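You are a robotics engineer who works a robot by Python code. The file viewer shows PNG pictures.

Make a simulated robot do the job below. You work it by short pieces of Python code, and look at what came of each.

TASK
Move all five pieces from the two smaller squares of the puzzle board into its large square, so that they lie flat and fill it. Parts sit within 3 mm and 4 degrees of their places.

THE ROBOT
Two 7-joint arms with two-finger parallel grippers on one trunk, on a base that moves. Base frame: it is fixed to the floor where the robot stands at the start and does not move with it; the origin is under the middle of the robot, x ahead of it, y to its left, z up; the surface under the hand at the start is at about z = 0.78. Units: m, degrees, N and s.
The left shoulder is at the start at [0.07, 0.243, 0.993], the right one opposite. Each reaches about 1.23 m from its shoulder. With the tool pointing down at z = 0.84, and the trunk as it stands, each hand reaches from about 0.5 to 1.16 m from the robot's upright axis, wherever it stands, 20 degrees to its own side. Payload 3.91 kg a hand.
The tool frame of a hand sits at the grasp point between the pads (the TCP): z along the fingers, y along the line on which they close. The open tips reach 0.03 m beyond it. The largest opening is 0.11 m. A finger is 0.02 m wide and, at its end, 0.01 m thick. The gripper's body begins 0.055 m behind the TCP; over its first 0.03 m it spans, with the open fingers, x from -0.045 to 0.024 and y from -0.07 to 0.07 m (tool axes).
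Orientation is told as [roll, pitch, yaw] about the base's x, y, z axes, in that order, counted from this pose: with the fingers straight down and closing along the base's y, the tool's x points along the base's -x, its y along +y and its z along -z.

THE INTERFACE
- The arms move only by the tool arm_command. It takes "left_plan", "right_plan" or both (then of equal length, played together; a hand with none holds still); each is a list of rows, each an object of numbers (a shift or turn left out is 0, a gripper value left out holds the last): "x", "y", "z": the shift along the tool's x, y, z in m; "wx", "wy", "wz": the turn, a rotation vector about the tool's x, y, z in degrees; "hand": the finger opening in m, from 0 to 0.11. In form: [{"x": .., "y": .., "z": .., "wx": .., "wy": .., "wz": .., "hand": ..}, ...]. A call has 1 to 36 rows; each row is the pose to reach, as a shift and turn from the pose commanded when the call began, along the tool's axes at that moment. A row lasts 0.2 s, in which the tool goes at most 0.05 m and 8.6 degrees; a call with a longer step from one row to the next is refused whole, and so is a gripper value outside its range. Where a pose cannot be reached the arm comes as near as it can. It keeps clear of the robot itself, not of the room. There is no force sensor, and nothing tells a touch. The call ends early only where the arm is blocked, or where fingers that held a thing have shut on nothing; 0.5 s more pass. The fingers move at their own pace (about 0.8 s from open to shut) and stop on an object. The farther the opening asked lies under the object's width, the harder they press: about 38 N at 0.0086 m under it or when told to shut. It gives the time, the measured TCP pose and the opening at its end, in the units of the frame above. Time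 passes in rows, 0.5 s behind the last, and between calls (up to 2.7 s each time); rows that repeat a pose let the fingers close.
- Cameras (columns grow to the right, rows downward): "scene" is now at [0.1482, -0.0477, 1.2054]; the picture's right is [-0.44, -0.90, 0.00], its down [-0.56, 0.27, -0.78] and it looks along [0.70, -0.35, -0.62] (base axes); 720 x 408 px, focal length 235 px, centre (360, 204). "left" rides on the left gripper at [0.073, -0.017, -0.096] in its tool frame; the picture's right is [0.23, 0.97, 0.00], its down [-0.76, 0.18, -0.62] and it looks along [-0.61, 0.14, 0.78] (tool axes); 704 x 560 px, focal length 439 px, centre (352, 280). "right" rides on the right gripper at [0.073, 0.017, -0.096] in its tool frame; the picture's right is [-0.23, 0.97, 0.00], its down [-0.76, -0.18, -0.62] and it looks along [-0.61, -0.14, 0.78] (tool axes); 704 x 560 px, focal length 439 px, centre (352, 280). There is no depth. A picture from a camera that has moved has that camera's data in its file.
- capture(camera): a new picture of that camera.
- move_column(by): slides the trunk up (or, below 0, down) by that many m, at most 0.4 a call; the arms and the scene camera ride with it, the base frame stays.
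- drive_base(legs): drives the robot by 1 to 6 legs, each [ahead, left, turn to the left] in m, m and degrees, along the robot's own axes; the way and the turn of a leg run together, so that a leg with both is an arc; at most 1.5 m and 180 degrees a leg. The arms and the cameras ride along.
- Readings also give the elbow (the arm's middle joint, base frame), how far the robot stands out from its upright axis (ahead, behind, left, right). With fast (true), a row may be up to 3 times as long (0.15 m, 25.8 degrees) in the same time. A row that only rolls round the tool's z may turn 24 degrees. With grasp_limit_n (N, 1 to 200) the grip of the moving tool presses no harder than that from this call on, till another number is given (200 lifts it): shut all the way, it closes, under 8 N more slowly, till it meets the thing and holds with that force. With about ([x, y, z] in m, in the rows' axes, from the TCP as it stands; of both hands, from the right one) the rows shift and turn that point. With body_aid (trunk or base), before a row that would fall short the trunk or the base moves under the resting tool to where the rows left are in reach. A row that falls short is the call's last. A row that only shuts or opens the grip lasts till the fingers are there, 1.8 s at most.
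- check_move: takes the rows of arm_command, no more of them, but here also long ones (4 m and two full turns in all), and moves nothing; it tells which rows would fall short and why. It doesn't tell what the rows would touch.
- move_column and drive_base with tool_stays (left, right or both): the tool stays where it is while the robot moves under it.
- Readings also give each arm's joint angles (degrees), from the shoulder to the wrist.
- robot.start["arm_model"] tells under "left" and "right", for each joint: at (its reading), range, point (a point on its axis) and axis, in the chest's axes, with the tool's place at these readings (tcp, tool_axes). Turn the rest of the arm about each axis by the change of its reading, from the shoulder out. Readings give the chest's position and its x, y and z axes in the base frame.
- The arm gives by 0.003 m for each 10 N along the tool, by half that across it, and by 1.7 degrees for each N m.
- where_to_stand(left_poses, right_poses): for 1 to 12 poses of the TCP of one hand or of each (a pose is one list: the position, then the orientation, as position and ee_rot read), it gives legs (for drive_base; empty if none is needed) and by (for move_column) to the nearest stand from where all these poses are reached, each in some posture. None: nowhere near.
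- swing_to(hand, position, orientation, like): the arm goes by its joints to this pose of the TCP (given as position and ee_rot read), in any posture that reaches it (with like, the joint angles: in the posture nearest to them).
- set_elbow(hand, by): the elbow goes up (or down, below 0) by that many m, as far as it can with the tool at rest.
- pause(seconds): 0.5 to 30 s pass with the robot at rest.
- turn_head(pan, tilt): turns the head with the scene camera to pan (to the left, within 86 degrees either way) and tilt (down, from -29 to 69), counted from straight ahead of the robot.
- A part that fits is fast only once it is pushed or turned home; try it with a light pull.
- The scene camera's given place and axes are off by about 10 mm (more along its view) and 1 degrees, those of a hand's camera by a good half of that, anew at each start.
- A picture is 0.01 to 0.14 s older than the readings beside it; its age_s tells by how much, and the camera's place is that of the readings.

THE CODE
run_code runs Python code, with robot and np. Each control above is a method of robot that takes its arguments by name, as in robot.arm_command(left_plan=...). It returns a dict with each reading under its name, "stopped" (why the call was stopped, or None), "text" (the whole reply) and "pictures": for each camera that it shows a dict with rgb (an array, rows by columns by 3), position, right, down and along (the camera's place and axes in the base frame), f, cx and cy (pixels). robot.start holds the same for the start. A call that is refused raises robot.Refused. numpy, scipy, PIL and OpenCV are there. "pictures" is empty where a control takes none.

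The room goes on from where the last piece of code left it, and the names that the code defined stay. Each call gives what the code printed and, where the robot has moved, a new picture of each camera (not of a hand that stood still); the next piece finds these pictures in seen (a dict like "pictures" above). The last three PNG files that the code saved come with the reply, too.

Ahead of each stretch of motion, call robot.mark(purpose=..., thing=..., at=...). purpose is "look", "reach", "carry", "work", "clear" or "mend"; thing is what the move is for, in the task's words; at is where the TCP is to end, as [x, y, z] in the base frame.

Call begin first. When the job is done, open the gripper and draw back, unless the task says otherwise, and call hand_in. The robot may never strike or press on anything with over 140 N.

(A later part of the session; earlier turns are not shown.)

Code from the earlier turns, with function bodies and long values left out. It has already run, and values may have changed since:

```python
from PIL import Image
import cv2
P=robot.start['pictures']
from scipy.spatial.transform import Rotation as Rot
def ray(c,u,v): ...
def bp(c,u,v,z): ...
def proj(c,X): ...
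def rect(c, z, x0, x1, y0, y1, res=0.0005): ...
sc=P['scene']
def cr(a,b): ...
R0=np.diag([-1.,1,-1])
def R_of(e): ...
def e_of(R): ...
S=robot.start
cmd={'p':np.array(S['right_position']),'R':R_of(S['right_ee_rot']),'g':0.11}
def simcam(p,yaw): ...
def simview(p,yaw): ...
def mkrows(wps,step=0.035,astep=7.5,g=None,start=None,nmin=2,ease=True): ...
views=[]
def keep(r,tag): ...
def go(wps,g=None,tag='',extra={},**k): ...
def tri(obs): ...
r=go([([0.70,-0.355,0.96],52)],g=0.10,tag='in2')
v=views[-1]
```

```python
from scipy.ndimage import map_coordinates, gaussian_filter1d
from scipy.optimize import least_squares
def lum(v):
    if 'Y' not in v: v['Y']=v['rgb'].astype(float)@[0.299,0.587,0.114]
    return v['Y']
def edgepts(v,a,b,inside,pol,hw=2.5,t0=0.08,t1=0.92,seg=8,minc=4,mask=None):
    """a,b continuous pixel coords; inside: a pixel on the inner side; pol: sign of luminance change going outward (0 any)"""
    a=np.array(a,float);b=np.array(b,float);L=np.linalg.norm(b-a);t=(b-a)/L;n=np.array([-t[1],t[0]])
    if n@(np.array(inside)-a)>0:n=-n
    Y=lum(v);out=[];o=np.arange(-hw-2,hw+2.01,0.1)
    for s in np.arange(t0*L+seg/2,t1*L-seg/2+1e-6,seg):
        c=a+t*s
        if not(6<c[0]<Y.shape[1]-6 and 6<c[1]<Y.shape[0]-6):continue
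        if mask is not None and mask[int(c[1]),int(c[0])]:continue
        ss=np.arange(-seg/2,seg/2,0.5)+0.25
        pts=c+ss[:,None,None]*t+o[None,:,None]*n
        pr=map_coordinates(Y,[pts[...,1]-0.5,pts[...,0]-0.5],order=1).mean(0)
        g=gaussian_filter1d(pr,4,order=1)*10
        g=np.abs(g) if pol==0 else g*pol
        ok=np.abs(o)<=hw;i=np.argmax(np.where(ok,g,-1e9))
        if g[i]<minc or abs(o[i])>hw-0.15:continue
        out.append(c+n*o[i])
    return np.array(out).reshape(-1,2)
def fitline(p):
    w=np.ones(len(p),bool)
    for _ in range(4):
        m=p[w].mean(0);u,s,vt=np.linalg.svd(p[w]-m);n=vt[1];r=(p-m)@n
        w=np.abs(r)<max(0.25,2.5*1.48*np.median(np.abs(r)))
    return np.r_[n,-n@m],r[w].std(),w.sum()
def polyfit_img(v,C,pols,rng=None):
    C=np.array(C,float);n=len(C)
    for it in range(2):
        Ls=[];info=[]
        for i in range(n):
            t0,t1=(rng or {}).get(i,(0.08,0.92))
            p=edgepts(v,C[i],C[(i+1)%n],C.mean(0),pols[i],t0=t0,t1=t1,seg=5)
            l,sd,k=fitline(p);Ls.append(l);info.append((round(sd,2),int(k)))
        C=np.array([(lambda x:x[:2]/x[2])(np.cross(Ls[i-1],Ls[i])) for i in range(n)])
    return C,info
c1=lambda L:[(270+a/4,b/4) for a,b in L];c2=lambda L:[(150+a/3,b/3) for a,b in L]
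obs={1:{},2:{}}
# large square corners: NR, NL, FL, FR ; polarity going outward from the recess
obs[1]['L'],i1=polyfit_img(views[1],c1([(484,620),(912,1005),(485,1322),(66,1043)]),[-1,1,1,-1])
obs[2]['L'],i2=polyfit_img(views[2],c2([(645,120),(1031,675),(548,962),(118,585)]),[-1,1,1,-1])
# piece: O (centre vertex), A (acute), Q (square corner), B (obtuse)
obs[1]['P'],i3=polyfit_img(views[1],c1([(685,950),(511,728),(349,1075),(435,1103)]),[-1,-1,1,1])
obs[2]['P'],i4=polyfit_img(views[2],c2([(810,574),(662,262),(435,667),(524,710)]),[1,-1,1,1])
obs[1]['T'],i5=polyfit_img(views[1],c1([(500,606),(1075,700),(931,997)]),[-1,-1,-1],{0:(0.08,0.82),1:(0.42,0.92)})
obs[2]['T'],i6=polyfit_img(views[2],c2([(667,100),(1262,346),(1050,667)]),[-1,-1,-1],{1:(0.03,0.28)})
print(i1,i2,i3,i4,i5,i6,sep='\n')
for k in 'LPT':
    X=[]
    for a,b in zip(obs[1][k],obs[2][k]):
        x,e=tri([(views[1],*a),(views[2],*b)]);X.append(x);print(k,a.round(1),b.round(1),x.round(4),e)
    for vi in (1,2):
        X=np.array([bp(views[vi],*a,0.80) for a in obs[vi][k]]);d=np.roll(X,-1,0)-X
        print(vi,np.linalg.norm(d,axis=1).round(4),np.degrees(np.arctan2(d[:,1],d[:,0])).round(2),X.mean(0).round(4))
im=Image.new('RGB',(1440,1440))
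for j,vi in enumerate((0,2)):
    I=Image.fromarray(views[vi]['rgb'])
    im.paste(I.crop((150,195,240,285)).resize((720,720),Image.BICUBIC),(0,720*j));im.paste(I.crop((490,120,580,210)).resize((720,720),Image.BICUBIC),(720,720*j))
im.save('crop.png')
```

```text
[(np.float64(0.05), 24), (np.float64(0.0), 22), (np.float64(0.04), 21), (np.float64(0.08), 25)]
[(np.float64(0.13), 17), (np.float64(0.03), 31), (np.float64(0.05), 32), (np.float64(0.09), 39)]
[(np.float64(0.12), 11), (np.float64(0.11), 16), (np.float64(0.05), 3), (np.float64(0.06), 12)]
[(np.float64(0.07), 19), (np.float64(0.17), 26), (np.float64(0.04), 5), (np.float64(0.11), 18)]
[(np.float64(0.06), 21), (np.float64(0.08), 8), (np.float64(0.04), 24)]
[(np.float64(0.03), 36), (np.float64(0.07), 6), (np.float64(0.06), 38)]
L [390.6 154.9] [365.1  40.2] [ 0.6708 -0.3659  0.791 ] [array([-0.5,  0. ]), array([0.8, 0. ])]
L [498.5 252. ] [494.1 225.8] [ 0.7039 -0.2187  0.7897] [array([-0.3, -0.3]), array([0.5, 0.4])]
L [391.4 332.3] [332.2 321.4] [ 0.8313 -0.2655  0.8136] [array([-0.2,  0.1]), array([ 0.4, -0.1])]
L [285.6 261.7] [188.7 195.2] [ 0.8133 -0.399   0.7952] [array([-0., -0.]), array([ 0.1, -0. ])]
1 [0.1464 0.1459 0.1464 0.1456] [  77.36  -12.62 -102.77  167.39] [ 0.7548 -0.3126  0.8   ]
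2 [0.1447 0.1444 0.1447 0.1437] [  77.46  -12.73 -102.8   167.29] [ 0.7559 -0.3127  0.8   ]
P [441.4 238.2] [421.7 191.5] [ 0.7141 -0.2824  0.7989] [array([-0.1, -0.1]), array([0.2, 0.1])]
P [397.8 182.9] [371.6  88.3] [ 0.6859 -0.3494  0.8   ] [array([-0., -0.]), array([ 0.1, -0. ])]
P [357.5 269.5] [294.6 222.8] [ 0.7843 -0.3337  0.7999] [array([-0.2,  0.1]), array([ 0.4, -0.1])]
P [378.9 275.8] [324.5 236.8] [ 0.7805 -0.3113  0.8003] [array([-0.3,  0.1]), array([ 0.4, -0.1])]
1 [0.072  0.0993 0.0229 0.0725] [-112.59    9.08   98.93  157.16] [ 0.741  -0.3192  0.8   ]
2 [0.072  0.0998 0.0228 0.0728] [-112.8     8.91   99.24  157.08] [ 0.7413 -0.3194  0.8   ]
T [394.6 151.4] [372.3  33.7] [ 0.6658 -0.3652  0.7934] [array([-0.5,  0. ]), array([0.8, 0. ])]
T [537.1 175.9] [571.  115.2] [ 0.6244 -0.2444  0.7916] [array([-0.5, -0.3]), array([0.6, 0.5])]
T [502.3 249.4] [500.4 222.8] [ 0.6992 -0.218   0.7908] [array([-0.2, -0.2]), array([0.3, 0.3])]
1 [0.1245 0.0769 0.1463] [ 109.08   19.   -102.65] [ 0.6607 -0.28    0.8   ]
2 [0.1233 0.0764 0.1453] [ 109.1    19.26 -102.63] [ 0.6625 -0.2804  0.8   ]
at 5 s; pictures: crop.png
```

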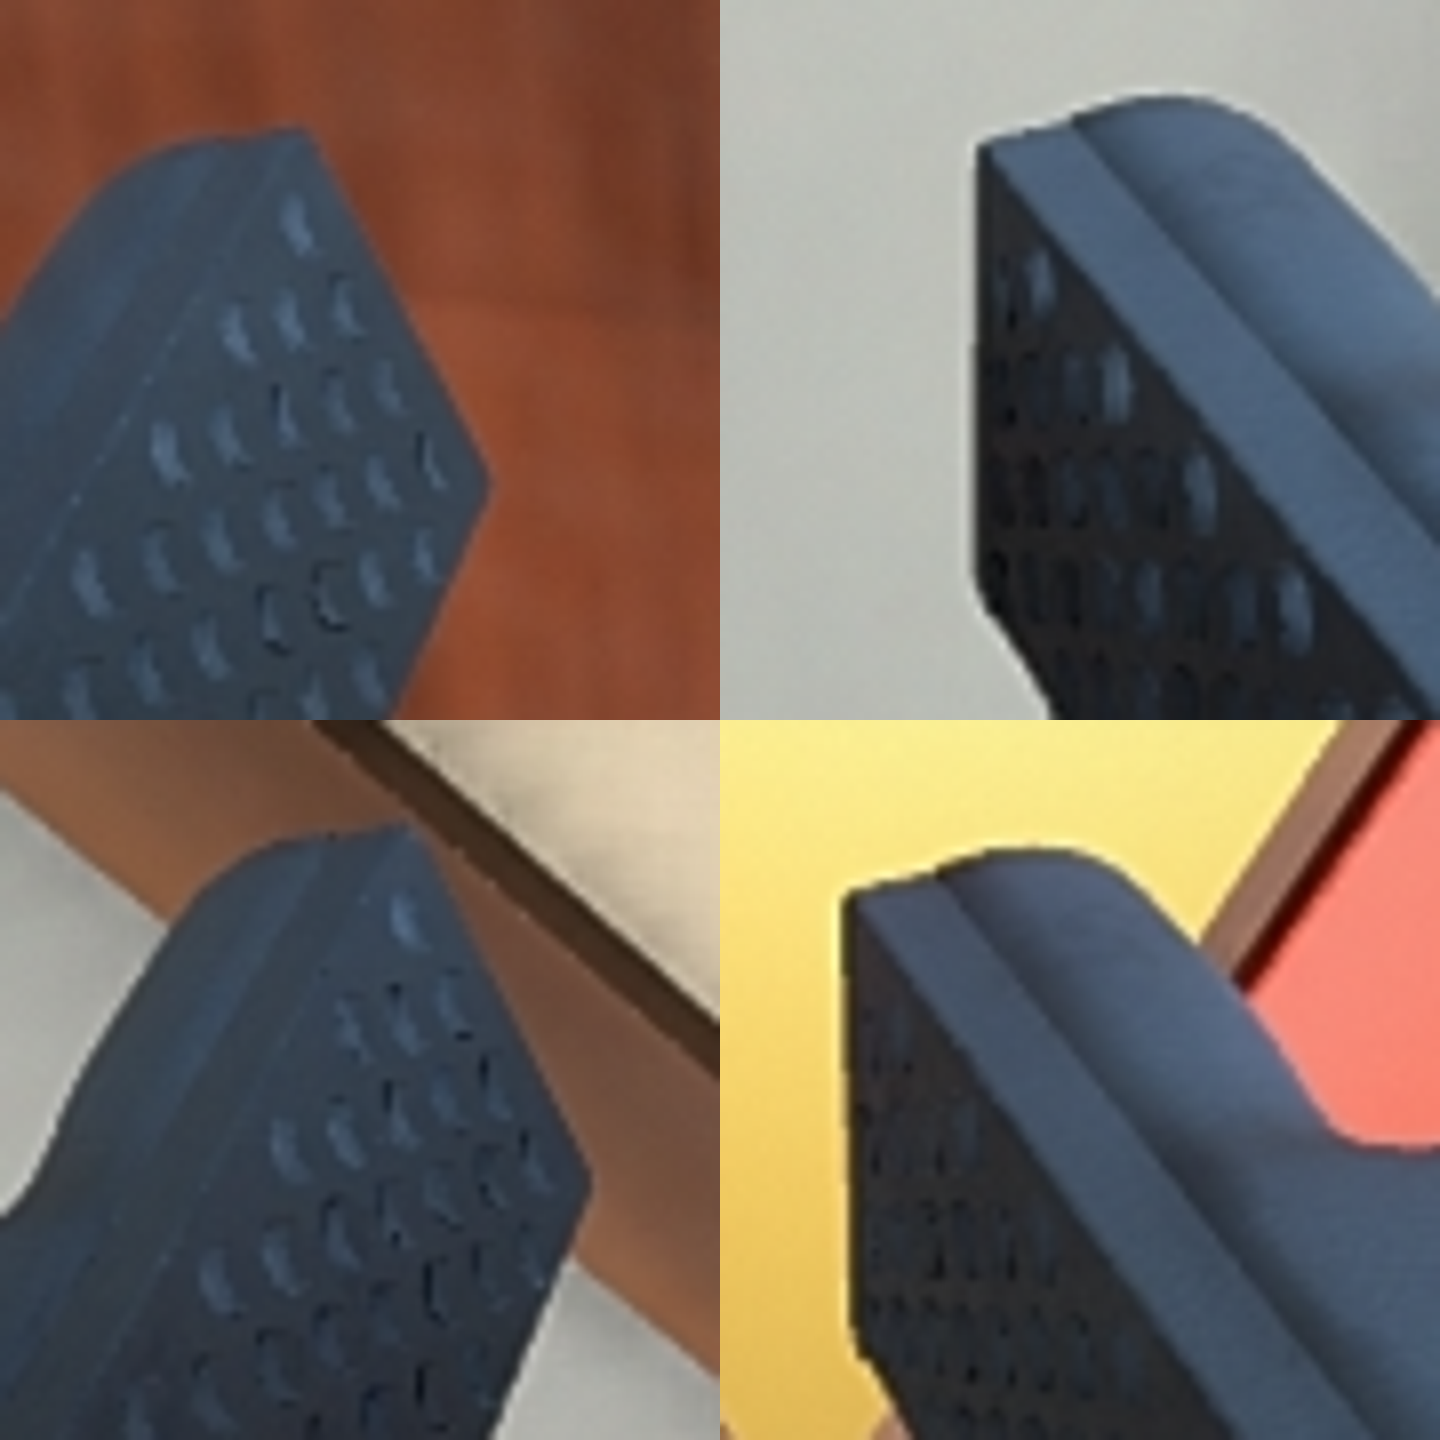

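```python
def camtool(v):
    Rm=R_of(v['e']);return Rm.T@(v['position']-v['p']),Rm.T@np.stack([v['right'],v['down'],v['along']],1)
for v in views:
    a,b=camtool(v);print(a.round(4),Rot.from_matrix(b).as_rotvec(degrees=True).round(2))
a,b=camtool(views[2]);ct=dict(position=a,right=b[:,0],down=b[:,1],along=b[:,2],f=438.8,cx=352,cy=280)
fo={0:[(150+305/8,195+127/8),(150+494/8,195+485/8),(490+977/8,120+143/8),(490+974/8,120+588/8)],
    2:[(150+410/8,195+(820-720)/8),(150+594/8,195+(1182-720)/8),(490+(843-720)/8,120+(893-720)/8),(490+(853-720)/8,120+(1340-720)/8)]}
fo[0][2]=(490+(977-720)/8,120+143/8);fo[0][3]=(490+(974-720)/8,120+588/8)
for vi in (0,2):
    g=views[vi]['gap']/2
    T=[[0.01,-g,0.03],[-0.01,-g,0.03],[0.01,g,0.03],[-0.01,g,0.03]]
    print(proj(ct,T).round(1).tolist(),np.round(fo[vi],1).tolist())
    print([bp(ct,*u,0.03).round(4) for u in fo[vi]])
print(tri([(views[1],*c1([(498,1026)])[0]),(views[2],*c2([(602,619)])[0])]))
print(tri([(views[1],*c1([(965,596)])[0]),(views[2],*c2([(1213,154)])[0])]))
print(bp(views[2],*c2([(602,570)])[0],0.796),bp(views[2],*c2([(1172,128)])[0],0.796))
```

```text
[ 0.0739  0.017  -0.0953] [-27.42 -34.46  98.85]
[ 0.0731  0.017  -0.0958] [-27.37 -34.6   98.61]
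[ 0.0721  0.0174 -0.0956] [-27.52 -34.54  98.65]
[[181.9, 224.9], [207.4, 271.3], [521.7, 153.1], [521.1, 210.7]] [[188.1, 210.9], [211.8, 255.6], [522.1, 137.9], [521.8, 193.5]]
[array([ 0.0144, -0.0506,  0.03  ]), array([-0.0039, -0.0506,  0.03  ]), array([0.0147, 0.0551, 0.03  ]), array([-0.0037,  0.0551,  0.03  ])]
[[196.2, 221.8], [220.8, 268.7], [504.0, 156.8], [504.9, 213.8]] [[201.2, 207.5], [224.2, 252.8], [505.4, 141.6], [506.6, 197.5]]
[array([ 0.0146, -0.0459,  0.03  ]), array([-0.0038, -0.0458,  0.03  ]), array([0.0147, 0.0503, 0.03  ]), array([-0.004 ,  0.0505,  0.03  ])]
(array([ 0.7435916 , -0.31773426,  0.81667245]), [array([-0.3,  0. ]), array([0.5, 0. ])])
(array([ 0.61286067, -0.29285554,  0.81575764]), [array([-0.1, -0.1]), array([0.2, 0.1])])
[ 0.74326653 -0.31826202  0.796     ] [ 0.61272362 -0.29327642  0.796     ]
at 5 s; pictures: none, as the robot has not moved
```

```python
robot.mark(purpose='reach',thing='loose blue piece in the large square',at=[0.746,-0.317,0.836])
r=go([([0.7465,-0.317,0.88],52)],g=0.045,tag='above1')
v=views[-1]
Image.fromarray(v['rgb']).crop((0,0,704,400)).resize((1408,800),Image.BICUBIC).save('crop.png')
```

```text
4 rows; stopped: None | t 5.9 [0.7451, -0.3156, 0.8844] [-0.1, -0.1, 51.9] 0.0448 [-43.4, 135.8, 36.6, 107.9, 116.6, -66.0, -9.1]
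view 3 [ 0.7451 -0.3156  0.8844] [-0.1 -0.1 51.9] 0.0448
at 6 s; pictures: scene, right, crop.png
```

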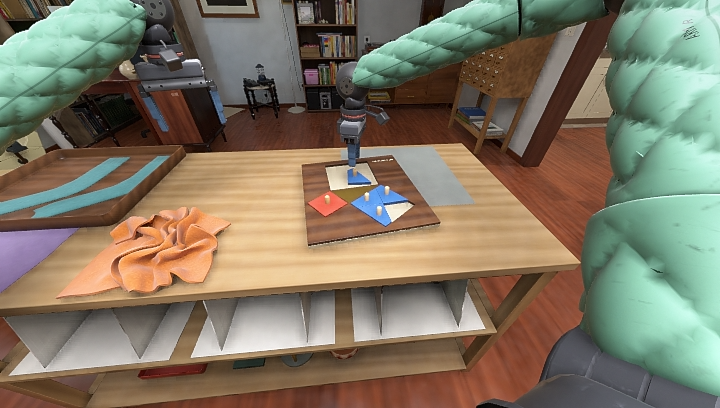

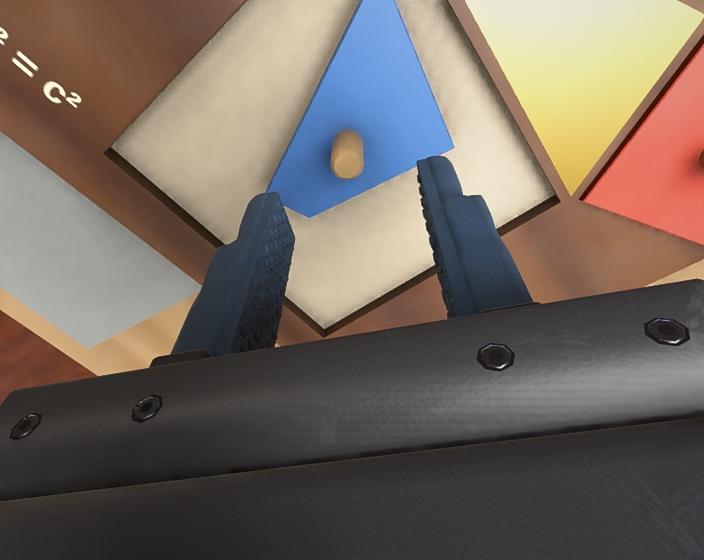

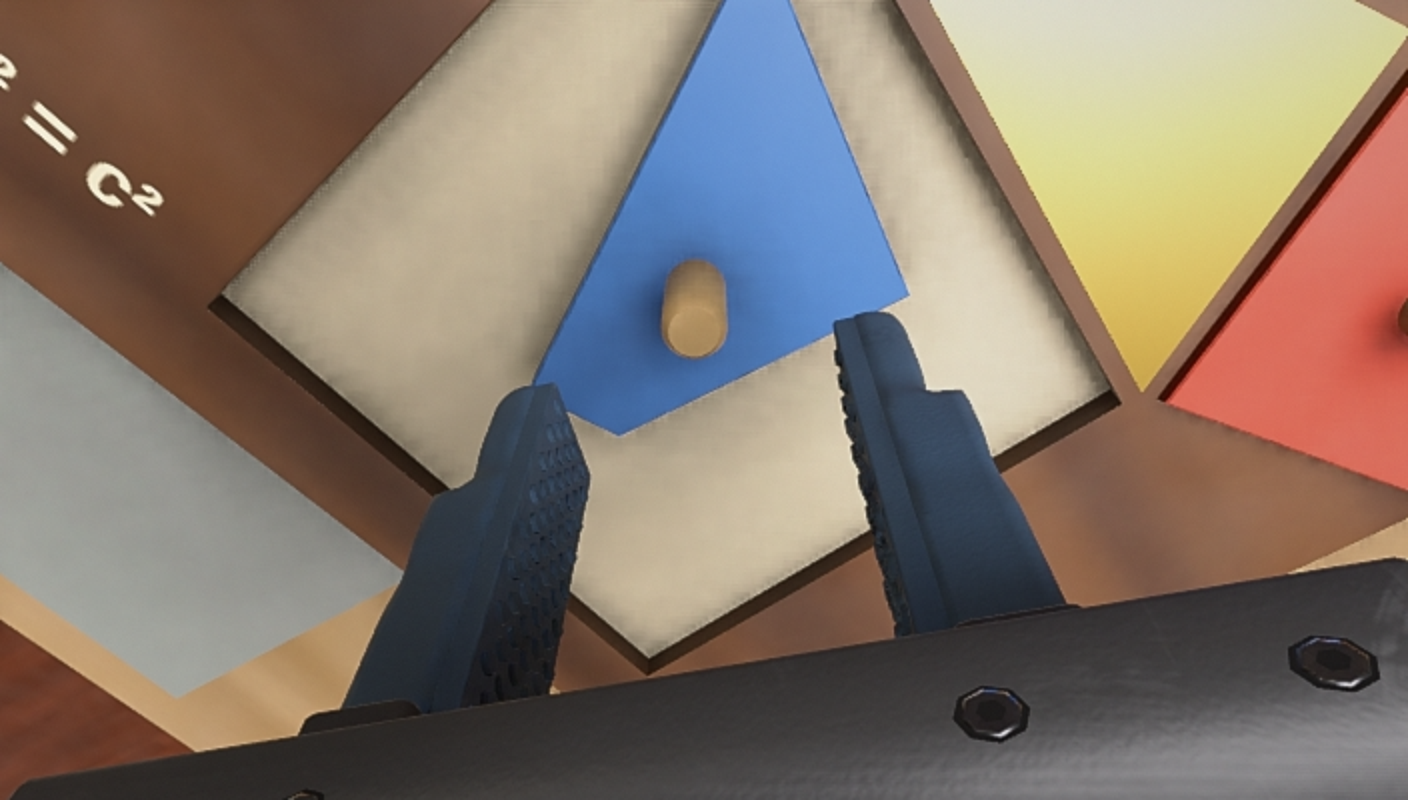

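```python
CP0=np.array([0.073,0.017,-0.096]);CR0=Rot.from_matrix(np.array([camtool(v)[1] for v in views])).mean().as_matrix()
def r2(a):
    a=np.radians(a);return np.array([[np.cos(a),-np.sin(a)],[np.sin(a),np.cos(a)]])
def Rz(a): return Rot.from_euler('z',a,degrees=True).as_matrix()
def rv(w): return cv2.Rodrigues(np.radians(np.asarray(w,float)))[0]
# parameters (mm / deg): name -> value ; priors: name -> (mean, sd)
G={};PR={}
def addp(n,val,sd): G[n]=np.array(val,float).ravel();PR[n]=(G[n].copy(),np.ones(len(G[n]))*np.array(sd,float))
addp('he_t',[0,0,0],6);addp('he_r',[0,0,0],0.6)
addp('board',[757,-312,797,-12.7],[30,30,30,5]);addp('side',[147],20);addp('depth',[7],5);addp('bias',[0],0.5)
addp('fing',[30,9.7,0],[0.7,0.5,0.5])  # tip z, half width, extra half gap
addp('dz',[1],4)
def toolpose(vi,Gx=None):
    Gx=Gx or G;v=views[vi]
    if 'tp' not in v:
        Ra=R_of(v['e']);Rb=np.stack([v['right'],v['down'],v['along']],1)@CR0.T
        v['tR']=Rot.from_matrix(np.array([Ra,Rb])).mean().as_matrix()
        v['tp_cam']=v['position']-v['tR']@CP0
        v['tp']=0.5*(v['p']+v['tp_cam'])
    if 'v%d'%vi not in G: addp('v%d'%vi,np.zeros(6),[0.5,0.5,0.5,0.1,0.1,0.1])
    d=Gx['v%d'%vi];return v['tp']*1000+d[:3],rv(d[3:])@v['tR']
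def camT(Gx=None):
    Gx=Gx or G;A=rv(Gx['he_r'])@CR0
    return dict(position=CP0*1000+Gx['he_t'],right=A[:,0],down=A[:,1],along=A[:,2],f=438.8,cx=352,cy=280)
def camW(vi,Gx=None):
    p,R=toolpose(vi,Gx);c=camT(Gx)
    return dict(position=p+R@c['position'],right=R@c['right'],down=R@c['down'],along=R@c['along'],f=c['f'],cx=352,cy=280,rgb=views[vi]['rgb'])
def b2w(X,Gx=None):
    b=(Gx or G)['board'];return np.asarray(X,float)@Rz(b[3]).T+b[:3]
def w2b(X,Gx=None):
    b=(Gx or G)['board'];return (np.asarray(X,float)-b[:3])@Rz(b[3])
def z3(X,z): X=np.atleast_2d(X);return np.c_[X,np.full(len(X),z)]
for i in range(4):toolpose(i)
c=camW(2)
addp('tri',np.array([w2b(bp(c,*a,797))[:2] for a in obs[2]['T']]),20)
Pb=np.array([w2b(bp(c,*a,798))[:2] for a in obs[2]['P']]);kb=w2b([743.3,-318.2,798])[:2]
# blue piece frame: origin at knob, x along O->A
ang=-100.0
sh=(Pb-kb)@r2(ang);print(sh)
addp('blue',[sh[0,0],sh[0,1],sh[1,0],sh[2,0],sh[2,1],sh[3,0],sh[3,1]],10)
addp('red',[76],10);addp('knob',[20,6],[5,2])
addp('P1a',[kb[0],kb[1],ang],20)
def shape(n,Gx):
    if n[0] in 'Rr': h=Gx['red'][0]/2;return np.array([[-h,-h],[h,-h],[h,h],[-h,h]])
    s=Gx['blue'];return np.array([[s[0],s[1]],[s[2],s[1]],[s[3],s[4]],[s[5],s[6]]])
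def piece_tf(n,vi,Gx):
    q=Gx[n]
    if n[0] in 'PR':   # lying in the board
        return lambda X: b2w(np.asarray(X,float)@Rz(q[2]).T+[q[0],q[1],Gx['dz'][0]],Gx)
    p,R=toolpose(vi,Gx)  # held: pose in the upright hand frame (tool @ R0)
    Rh=R@R0;Rq=rv([q[4],q[5],0])@Rz(q[2])
    return lambda X: (np.asarray(X,float)@Rq.T+[q[0],q[1],q[3]])@Rh.T+p
def poly3(n,vi,Gx=None):
    Gx=Gx or G
    if n in('L','Lf'):
        h=Gx['side'][0]/2;return b2w(z3([[-h,-h],[-h,h],[h,h],[h,-h]],0 if n=='L' else -Gx['depth'][0]),Gx)
    if n=='T': return b2w(z3(Gx['tri'].reshape(3,2),0.2),Gx)
    if n in('M','S'):
        q=Gx[n];h=q[3]/2;return b2w(z3(np.array([[-h,-h],[-h,h],[h,h],[h,-h]])@r2(q[2]).T+q[:2],0),Gx)
    if n=='O':
        q=Gx['O'];return b2w(z3([[q[0],q[2]],[q[0],q[3]],[q[1],q[3]],[q[1],q[2]]],0),Gx)
    return piece_tf(n,vi,Gx)(z3(shape(n,Gx),0))
def gripmask(vi):
    m=np.zeros((560,704),np.uint8);g=views[vi]['gap']*500;c=camT()
    cv2.fillPoly(m,[np.array([[0,385],[704,272],[704,560],[0,560]])],1)
    for s in(-1,1):
        for (y1,za,zb) in((11,0,31),(19,-55,12)):
            B=np.array([[x,s*y,z] for x in(-11,11) for y in(g-1.5,g+y1) for z in(za,zb)])
            cv2.fillConvexPoly(m,cv2.convexHull(proj(c,B).astype(np.int32)),1)
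    return cv2.dilate(m,np.ones((13,13),np.uint8))
EO={}  # (view,obj,edge) -> (pts,pol)
KO={}  # (view,obj) -> knob outline points
FO={0:fo[0],2:fo[2],3:[(555/2,382/2),(591/2,475/2),(833/2,321/2),None]}
def extract(vi,n,pols=None,hw=2.5,edges=None,occ=(),minc=4):
    v=views[vi];c=camW(vi);X=poly3(n,vi);C=proj(c,X);m=gripmask(vi);k=len(X)
    for o in occ:
        tf=piece_tf(o,vi,G);s=shape(o,G);mm=np.zeros_like(m)
        if o!=n: cv2.fillConvexPoly(mm,cv2.convexHull(proj(c,tf(np.r_[z3(s,0),z3(s,-8 if o[0] in 'pr' else 0)])).astype(np.int32)),1)
        cv2.fillConvexPoly(mm,cv2.convexHull(proj(c,tf([[x,y,z] for x in(-7,7) for y in(-7,7) for z in(0,21)])).astype(np.int32)),1)
        m|=cv2.dilate(mm,np.ones((9,9),np.uint8))
    for i in (edges if edges is not None else range(k)):
        a,b=X[i],X[(i+1)%k];t=b-a;nn=np.array([-t[1],t[0],0]);nn*=np.sign(nn@(a-X.mean(0)))/np.linalg.norm(nn)
        d=c['position']-(a+b)/2;w=nn@d/d[2]*7*c['f']/np.linalg.norm(d) # px of outer side face seen
        if pols is not None: pol=pols[i]
        elif n=='T': pol=-1
        elif n in('L','M','S'): pol=-1 if w>0 else (1 if w<-2.5 else None)
        elif n=='Lf': pol=-1 if w<-2.5 else None
        else: pol=1 if w<0 else (-1 if w>2.5 else None)
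        EO.pop((vi,n,i),None)
        if pol is None: continue
        p=edgepts(v,C[i],C[(i+1)%k],C.mean(0),pol,hw=hw,mask=m,t0=0.04,t1=0.96,minc=minc)
        if len(p)>=2: EO[(vi,n,i)]=(p,pol)
def knob_res(vi,n,pts,Gx):
    # distance (px) of outline points from the projected outline of the knob
    c=camW(vi,Gx);tf=piece_tf(n,vi,Gx);h,r=Gx['knob'];th=np.linspace(0,2*np.pi,72,endpoint=False)
    ring=np.c_[r*np.cos(th),r*np.sin(th)];U=proj(c,tf(np.r_[z3(ring,0),z3(ring,h)]))
    P_,N_=pts[:,:2],pts[:,2:]
    return (P_*N_).sum(1)-(U@N_.T).max(0)
def resid(Gx,vis,names,detail=False):
    out=[];cams={vi:camW(vi,Gx) for vi in vis};cache={};det={}
    for (vi,n,i),(p,pol) in EO.items():
        if vi not in vis: continue
        if (vi,n) not in cache: cache[vi,n]=proj(cams[vi],poly3(n,vi,Gx))
        C=cache[vi,n];a,b=C[i],C[(i+1)%len(C)];t=(b-a)/np.linalg.norm(b-a);nn=np.array([-t[1],t[0]])
        if nn@(C.mean(0)-a)>0:nn=-nn
        r=(p-a)@nn+pol*Gx['bias'][0];det[vi,n,i]=r
        out.append(np.sign(r)*np.sqrt(np.log1p((r/0.6)**2))*0.6/0.25*min(1,np.sqrt(6/len(p))))
    for (vi,n),pts in KO.items():
        if vi in vis:
            r=knob_res(vi,n,pts,Gx);det[vi,n,'k']=r;out.append(np.sign(r)*np.sqrt(np.log1p((r/0.8)**2))*0.8/0.5*min(1,np.sqrt(12/len(r))))
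    if 'he_t' in names:
        c=camT(Gx);z,w,e=Gx['fing']
        for vi,f in FO.items():
            g=views[vi]['gap']*500+e;U=proj(c,[[w,-g,z],[-w,-g,z],[w,g,z],[-w,g,z]])
            r=np.concatenate([U[j]-f[j] for j in range(4) if f[j] is not None]);det[vi,'F',0]=r;out.append(r/0.7)
    for n in names: out.append((Gx[n]-PR[n][0])/PR[n][1])
    return det if detail else np.concatenate(out)
def solve(vis,names,show=True):
    names=list(names)+['v%d'%i for i in vis]
    for i in vis: toolpose(i)
    sz=np.cumsum([0]+[len(G[n]) for n in names])
    def un(x):
        Gx=dict(G);Gx.update({n:x[sz[i]:sz[i+1]] for i,n in enumerate(names)});return Gx
    x0=np.concatenate([G[n] for n in names])
    s=least_squares(lambda d:resid(un(x0+d),vis,names),np.zeros(len(x0)),method='lm',diff_step=None,max_nfev=40*len(x0))
    G.update(un(x0+s.x));sd=np.sqrt(np.diag(np.linalg.inv(s.jac.T@s.jac)))
    if show:
        print('cost',round(s.cost,1))
        for i,n in enumerate(names):
            if show is True or n in show: print(n,G[n].round(2),'+-',sd[sz[i]:sz[i+1]].round(2))
def report(vis):
    print('; '.join('%s %d %.2f/%.2f'%(k,len(r),np.median(r),r.std()) for k,r in resid(G,vis,['he_t'],True).items() if k[0] in vis))
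def extract_knob(vi,n,hw=4):
    v=views[vi];c=camW(vi);tf=piece_tf(n,vi,G);h,r=G['knob'];th=np.linspace(0,2*np.pi,72,endpoint=False)
    ring=np.c_[r*np.cos(th),r*np.sin(th)];U=proj(c,tf(np.r_[z3(ring,0),z3(ring,h)]));m=cv2.erode(gripmask(vi),np.ones((7,7),np.uint8))
    I=v['rgb'].astype(float);F=I[...,0] if n[0] in 'Pp' else I[...,1]
    out=[];o=np.arange(-hw-2,hw+2,0.1)
    for a in np.linspace(0,2*np.pi,32,endpoint=False):
        N=np.array([np.cos(a),np.sin(a)]);u=U[np.argmax(U@N)]
        if not(6<u[0]<698 and 6<u[1]<550) or m[int(u[1]),int(u[0])]:continue
        pts=u+o[None,:,None]*N+np.array([-1,0,1.])[:,None,None]*np.array([-N[1],N[0]])
        g=-gaussian_filter1d(map_coordinates(F,[pts[...,1]-.5,pts[...,0]-.5],order=1).mean(0),5,order=1)*10
        i=np.argmax(np.where(abs(o)<=hw,g,-1e9))
        if g[i]>5 and abs(o[i])<hw-0.2: out.append(np.r_[u+N*o[i],N])
    KO.pop((vi,n),None)
    if len(out)>5: KO[vi,n]=np.array(out)
def overlay(vi,objs,box=(0,0,704,400),k=2,fn='ov.png'):
    im=np.array(Image.fromarray(views[vi]['rgb']).crop(box).resize(((box[2]-box[0])*k,(box[3]-box[1])*k),Image.BICUBIC));c=camW(vi)
    T=lambda U:np.round(((U-box[:2])*k-0.5)*16).astype(np.int32)
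    for n in objs:
        cv2.polylines(im,[T(proj(c,poly3(n,vi)))],True,(0,255,0),1,cv2.LINE_AA,4)
        if n[0] in 'PRpr':
            h,r=G['knob'];th=np.linspace(0,2*np.pi,36);ring=np.c_[r*np.cos(th),r*np.sin(th)]
            for z in(0,h):cv2.polylines(im,[T(proj(c,piece_tf(n,vi,G)(z3(ring,z))))],True,(0,255,0),1,cv2.LINE_AA,4)
    for (a,n,i),(p,pol) in EO.items():
        if a==vi:
            for u in T(p):cv2.circle(im,tuple(int(x) for x in u),24,(255,0,255),-1,cv2.LINE_AA,4)
    for (a,n),p in KO.items():
        if a==vi:
            for u in T(p[:,:2]):cv2.circle(im,tuple(int(x) for x in u),16,(255,0,255),-1,cv2.LINE_AA,4)
    Image.fromarray(im).save(fn)
G['board']=np.array([756.5,-312.0,797,-12.7]);G['side'][:]=146.5
for hw in(6,2.5,2):
    for vi in(1,2,3):
        for n in('L','T','P1a')+(('Lf',) if hw<5 else ()):extract(vi,n,hw=hw,occ=['P1a'])
        extract_knob(vi,'P1a',hw+1)
    solve([1,2,3],['he_t','he_r','board','side','depth','bias','fing','dz','tri','blue','knob','P1a'],show=hw==2)
report([1,2,3]);overlay(3,['L','Lf','T','P1a'])
```

```text
[[-21.52450749 -40.38315873]
 [ 51.00811281 -40.5587243 ]
 [ -1.6445375   45.14112258]
 [-21.18397957  32.9737343 ]]
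cost 34.8
he_t [-3.42  0.1  -6.15] +- [0.39 0.28 0.94]
he_r [0.35 0.14 0.11] +- [0.08 0.09 0.09]
board [ 761.74 -310.07  800.58  -12.72] +- [0.63 0.53 1.29 0.11]
side [148.] +- [0.48]
depth [8.01] +- [0.2]
bias [0.22] +- [0.08]
fing [30.09  9.65  0.69] +- [0.7  0.09 0.22]
dz [3.68] +- [0.84]
tri [ -78.95  -73.59 -144.83   32.87  -78.87   73.52] +- [0.3  0.35 0.48 0.19 0.3  0.32]
blue [-22.86 -39.04  51.01  -2.59  46.64 -22.96  33.81] +- [ 0.29  0.24 10.    8.47  5.34  0.25  0.5 ]
knob [20.74  5.91] +- [0.73 0.13]
P1a [ -14.46  -11.27 -100.18] +- [0.31 0.37 0.15]
v1 [ 0.18  0.3  -0.11 -0.02 -0.01  0.01] +- [0.42 0.4  0.44 0.07 0.07 0.07]
v2 [-0.36  0.11  0.75  0.   -0.03  0.01] +- [0.32 0.33 0.33 0.07 0.07 0.07]
v3 [ 0.18 -0.4  -0.64  0.    0.04  0.01] +- [0.38 0.37 0.4  0.07 0.07 0.07]
(1, 'L', 0) 16 0.10/0.03; (1, 'L', 1) 12 0.01/0.04; (1, 'L', 2) 12 0.02/0.03; (1, 'L', 3) 17 0.08/0.05; (1, 'T', 0) 14 -0.13/0.05; (1, 'T', 1) 4 -0.03/0.04; (1, 'T', 2) 16 0.00/0.05; (1, 'P1a', 2) 2 -0.03/0.04; (1, 'P1a', 3) 5 -0.08/0.04; (1, 'Lf', 1) 13 0.08/0.04; (1, 'Lf', 2) 12 -0.01/0.05; (2, 'L', 0) 13 -0.08/0.13; (2, 'L', 1) 21 0.02/0.06; (2, 'L', 2) 16 0.02/0.04; (2, 'L', 3) 27 -0.01/0.11; (2, 'T', 0) 24 0.09/0.06; (2, 'T', 1) 2 -0.05/0.05; (2, 'T', 2) 26 -0.02/0.07; (2, 'P1a', 2) 3 0.01/0.02; (2, 'P1a', 3) 12 -0.07/0.08; (2, 'Lf', 1) 21 -0.00/0.05; (2, 'Lf', 2) 17 -0.10/0.04; (3, 'L', 1) 13 0.00/0.07; (3, 'L', 2) 16 0.01/0.10; (3, 'T', 1) 25 0.00/0.04; (3, 'T', 2) 25 -0.01/0.07; (3, 'P1a', 0) 18 0.01/0.03; (3, 'P1a', 3) 12 0.06/0.06; (3, 'Lf', 1) 15 -0.01/0.05; (3, 'Lf', 2) 16 0.00/0.02; (1, 'P1a', 'k') 32 -0.20/0.53; (2, 'P1a', 'k') 32 -0.05/0.49; (3, 'P1a', 'k') 32 0.21/0.86; (2, 'F', 0) 8 -0.08/0.30; (3, 'F', 0) 6 0.26/0.42
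at 6 s; pictures: ov.png
```

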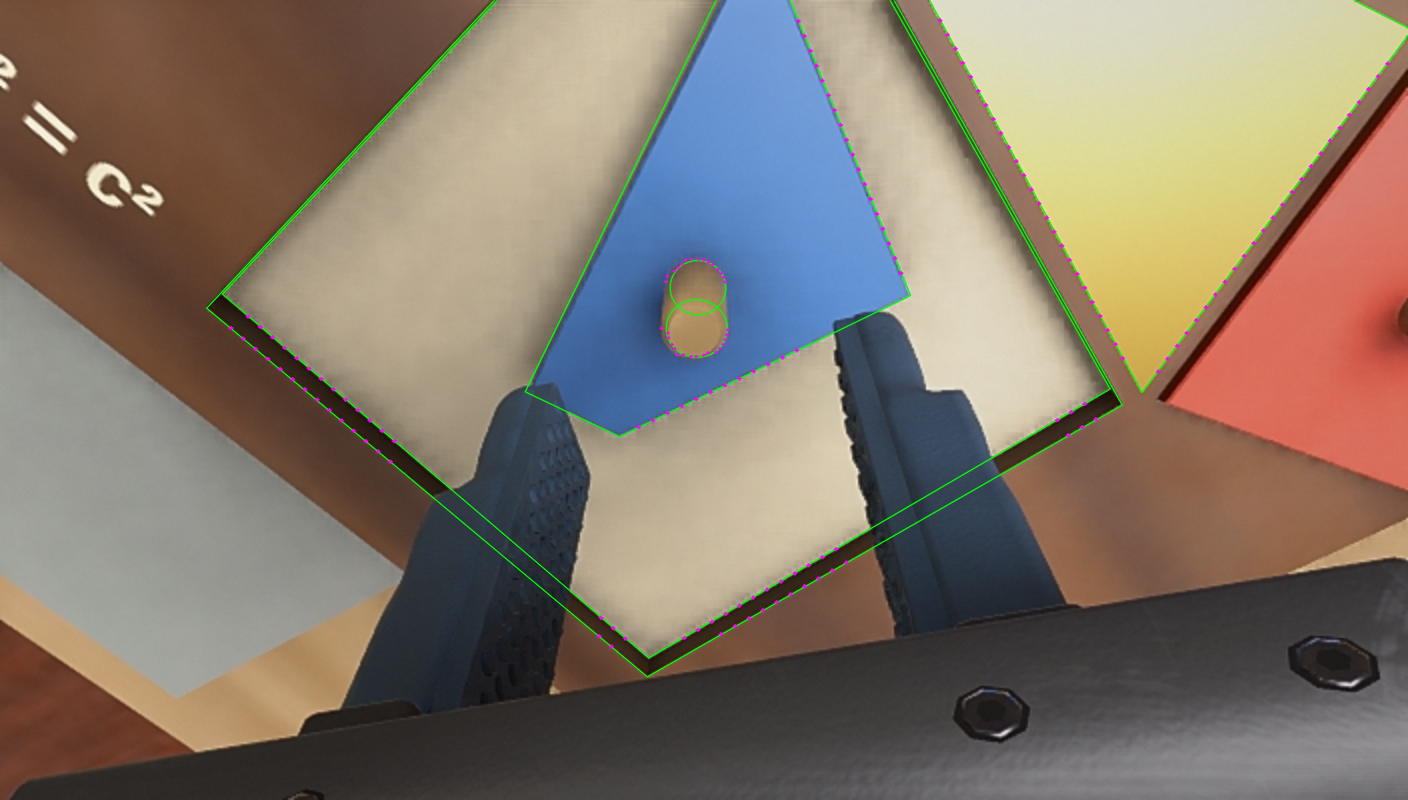

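```python
a=Image.fromarray(views[3]['rgb']).crop((290,100,390,200)).resize((700,700),Image.BICUBIC)
b=Image.fromarray(views[2]['rgb']).crop((510,10,580,80)).resize((700,700),Image.BICUBIC)
im=Image.new('RGB',(1400,1400));im.paste(a,(0,0));im.paste(b,(700,0))
im.paste(Image.fromarray(views[3]['rgb']).crop((540,130,640,230)).resize((700,700),Image.BICUBIC),(0,700))
im.paste(Image.fromarray(views[2]['rgb']).crop((340,0,460,120)).resize((700,700),Image.BICUBIC),(700,700));im.save('crop.png')
c=camW(1)
for n,u in dict(k1=(684,441),k2=(965,596),k3=(1219,268)).items(): print(n,w2b(bp(c,*c1([u])[0],825)).round(1))
for vi in(1,2):
    c=camW(vi);q=G['P1a'];print(((np.array([w2b(bp(c,*a,804))[:2] for a in obs[vi]['P']])-q[:2])@r2(q[2])).round(1).tolist())
c=camW(2)
print([w2b(bp(c,*u,804)).round(1) for u in[(579.5,120),(681,160),(509,225)]])
print(w2b(bp(c,19,95,800.6)),w2b(bp(c,376,24,800.6)))
```

```text
k1 [-129.1  -79.1   24.4]
k2 [-145.8  -16.5   24.4]
k3 [-209.7  -32.5   24.4]
[[-22.7, -39.1], [49.5, -38.8], [-3.2, 46.0], [-22.8, 33.9]]
[[-22.9, -39.8], [49.7, -39.9], [-3.3, 46.1], [-22.9, 33.8]]
[array([-147.3,   36.9,    3.4]), array([-187.4,  100.4,    3.4]), array([-82.8,  77.1,   3.4])]
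[ 9.87497205e+01 -1.75749217e+02  2.42246579e-02] [-8.30343400e+01 -7.64677009e+01  2.42246579e-02]
at 6 s; pictures: crop.png
```

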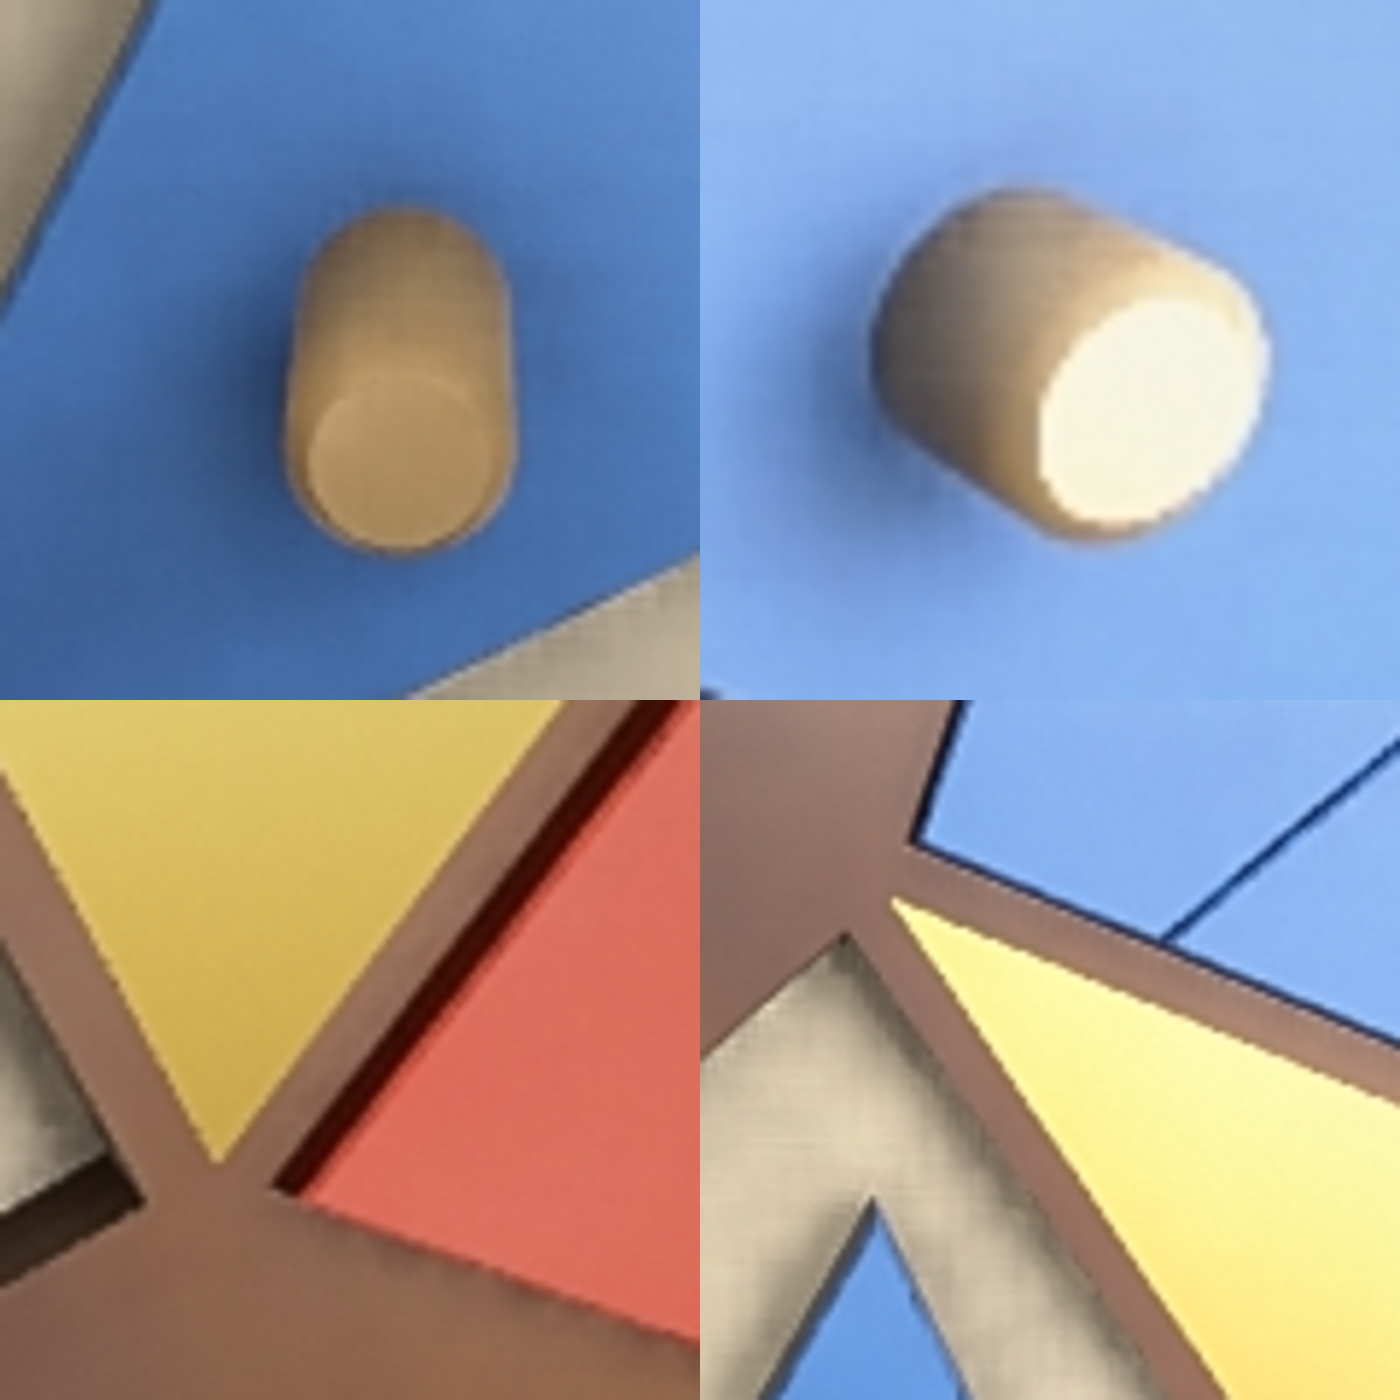

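```python
def knob_pts(Gx):
    h,r=Gx['knob'];th=np.linspace(0,2*np.pi,72,endpoint=False);ring=np.c_[np.cos(th),np.sin(th)]
    return np.r_[z3(ring*r,0),z3(ring*r,h-1.3),z3(ring*(r-1.3),h)]
def knob_res(vi,n,pts,Gx):
    U=proj(camW(vi,Gx),piece_tf(n,vi,Gx)(knob_pts(Gx)));P_,N_=pts[:,:2],pts[:,2:]
    return (P_*N_).sum(1)-(U@N_.T).max(0)
G['blue']=np.array([-22.9,-39.3,49.7,-3.3,46.1,-22.9,33.8])
addp('P2a',[-129.1,-79.1,-90],10);addp('P3a',[-145.8,-16.5,0],10);addp('P4a',[-209.7,-32.5,90],10);addp('Ra',[-135.1,88.8,31.9],10)
addp('O',[-275,98.7,-175.7,150],30)
allp=['P1a','P2a','P3a','P4a','Ra']
for hw in(2.5,1.8):
    for vi in(1,2,3):
        extract(vi,'P1a',pols=[-1,-1,1,1] if vi==1 else [None,-1,1,1] if vi==2 else [1,-1,1,1],hw=hw,occ=['P1a'])
        extract(vi,'O',pols=[None,None,1,1],hw=hw+1)
    for vi in(1,2):
        for n in allp[1:4]:
            extract(vi,n,pols=[-1]*4,hw=hw,occ=[n]);extract_knob(vi,n)
    for vi in(1,2,3):extract(vi,'Ra',pols=[-1]*4,hw=hw,occ=['Ra'])
    EO.pop((1,'O',3),None)
    solve([1,2,3],['he_t','he_r','board','side','depth','bias','fing','dz','tri','blue','knob','red','O']+allp,show=hw<2)
report([1,2,3]);overlay(2,['L','T','O']+allp);overlay(1,['L','T','O']+allp,box=(270,0,640,340),k=4,fn='ov1.png')
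s=shape('P',G);d=np.roll(s,-1,0)-s;print(np.linalg.norm(d,axis=1),np.degrees(np.arctan2(d[:,1],d[:,0])))
s=G['tri'].reshape(3,2);d=np.roll(s,-1,0)-s;print(np.linalg.norm(d,axis=1),np.degrees(np.arctan2(d[:,1],d[:,0])))
```

```text
cost 112.6
he_t [-3.43 -0.14 -6.24] +- [0.38 0.26 0.94]
he_r [0.28 0.16 0.07] +- [0.07 0.08 0.09]
board [ 761.35 -310.11  800.49  -12.69] +- [0.59 0.51 1.28 0.11]
side [147.97] +- [0.46]
depth [7.44] +- [0.11]
bias [-0.03] +- [0.04]
fing [30.09  9.65  0.69] +- [0.7  0.09 0.22]
dz [3.05] +- [0.26]
tri [ -78.58  -73.95 -144.89   33.15  -78.56   74.11] +- [0.27 0.33 0.47 0.17 0.27 0.27]
blue [-22.62 -39.17  49.52  -3.1   45.64 -22.73  33.34] +- [0.14 0.15 0.2  0.12 0.19 0.12 0.18]
knob [22.7   5.65] +- [0.35 0.07]
red [76.83] +- [0.26]
O [-275.     99.42 -175.87  149.99] +- [30.    0.32  0.56 30.  ]
P1a [ -13.86  -10.8  -100.19] +- [0.14 0.15 0.1 ]
P2a [-129.18  -79.21  -90.02] +- [0.42 0.3  0.14]
P3a [-146.01  -16.15   -0.18] +- [0.45 0.19 0.11]
P4a [-209.08  -32.89   89.87] +- [0.64 0.24 0.12]
Ra [-134.64   90.03   31.72] +- [0.42 0.33 0.09]
v1 [ 0.14  0.39 -0.04 -0.07 -0.04 -0.02] +- [0.4  0.38 0.41 0.07 0.07 0.06]
v2 [-0.4   0.21  0.68 -0.04 -0.06  0.01] +- [0.31 0.31 0.3  0.06 0.07 0.06]
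v3 [ 0.26 -0.59 -0.64  0.08  0.11  0.05] +- [0.37 0.35 0.39 0.07 0.07 0.06]
(1, 'L', 0) 16 0.14/0.02; (1, 'L', 1) 12 -0.07/0.03; (1, 'L', 2) 12 -0.06/0.03; (1, 'L', 3) 17 0.18/0.05; (1, 'T', 0) 14 -0.06/0.05; (1, 'T', 1) 4 -0.00/0.04; (1, 'T', 2) 16 0.07/0.03; (1, 'Lf', 1) 13 0.16/0.03; (1, 'Lf', 2) 12 0.12/0.05; (2, 'L', 0) 13 -0.10/0.15; (2, 'L', 1) 21 -0.05/0.05; (2, 'L', 2) 16 -0.07/0.03; (2, 'L', 3) 27 -0.06/0.11; (2, 'T', 0) 24 0.03/0.05; (2, 'T', 1) 2 -0.11/0.05; (2, 'T', 2) 26 -0.02/0.06; (2, 'Lf', 1) 21 0.01/0.05; (2, 'Lf', 2) 17 -0.06/0.04; (3, 'L', 1) 13 0.04/0.04; (3, 'L', 2) 16 0.12/0.10; (3, 'T', 1) 25 0.02/0.06; (3, 'T', 2) 25 -0.03/0.06; (3, 'Lf', 1) 15 -0.04/0.05; (3, 'Lf', 2) 16 -0.09/0.04; (1, 'P1a', 0) 8 0.11/0.16; (1, 'P1a', 1) 10 0.13/0.09; (1, 'P1a', 2) 2 0.10/0.02; (1, 'P1a', 3) 5 -0.12/0.05; (1, 'O', 2) 18 -0.02/0.05; (2, 'P1a', 1) 17 0.02/0.17; (2, 'P1a', 2) 3 0.31/0.03; (2, 'P1a', 3) 12 -0.02/0.10; (2, 'O', 2) 31 -0.04/0.09; (2, 'O', 3) 8 -0.03/0.04; (3, 'P1a', 0) 18 -0.04/0.06; (3, 'P1a', 1) 25 -0.05/0.12; (3, 'P1a', 3) 12 0.07/0.07; (3, 'O', 2) 27 0.06/0.04; (1, 'P2a', 0) 11 -0.40/0.08; (1, 'P2a', 1) 16 -0.14/0.09; (1, 'P2a', 2) 3 -0.10/0.06; (1, 'P2a', 3) 11 -0.08/0.09; (1, 'P3a', 0) 11 -0.08/0.10; (1, 'P3a', 1) 10 -0.03/0.05; (1, 'P3a', 3) 6 -0.05/0.05; (1, 'P4a', 0) 6 0.08/0.05; (1, 'P4a', 1) 13 0.05/0.15; (1, 'P4a', 3) 13 0.11/0.05; (2, 'P2a', 2) 5 -0.10/0.05; (2, 'P2a', 3) 6 0.05/0.08; (2, 'P3a', 0) 6 0.18/0.11; (2, 'P3a', 1) 19 0.02/0.10; (2, 'P3a', 2) 5 0.08/0.04; (2, 'P3a', 3) 7 -0.07/0.07; (2, 'P4a', 0) 7 0.03/0.01; (2, 'P4a', 1) 7 -0.07/0.08; (1, 'Ra', 0) 3 -0.18/0.05; (1, 'Ra', 1) 4 -0.13/0.04; (2, 'Ra', 0) 3 -0.07/0.05; (2, 'Ra', 2) 4 0.04/0.00; (2, 'Ra', 3) 12 0.01/0.08; (3, 'Ra', 0) 22 0.12/0.05; (3, 'Ra', 1) 15 0.05/0.10; (1, 'P1a',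 'k') 32 -0.22/0.50; (2, 'P1a', 'k') 32 0.04/0.44; (3, 'P1a', 'k') 32 0.74/1.23; (1, 'P2a', 'k') 30 -0.32/1.18; (1, 'P3a', 'k') 21 -0.22/0.54; (1, 'P4a', 'k') 32 -0.58/1.06; (2, 'P3a', 'k') 32 -0.11/0.91; (2, 'F', 0) 8 -0.09/0.30; (3, 'F', 0) 6 0.29/0.41
[72.13162277 99.79959528 23.16454845 72.51225933] [   0.          121.81591812 -147.95091246  -89.90830882]
[125.97095852  77.95376516 148.0604116 ] [121.76349498  31.6946857  -90.00573803]
at 6 s; pictures: ov.png, ov1.png
```

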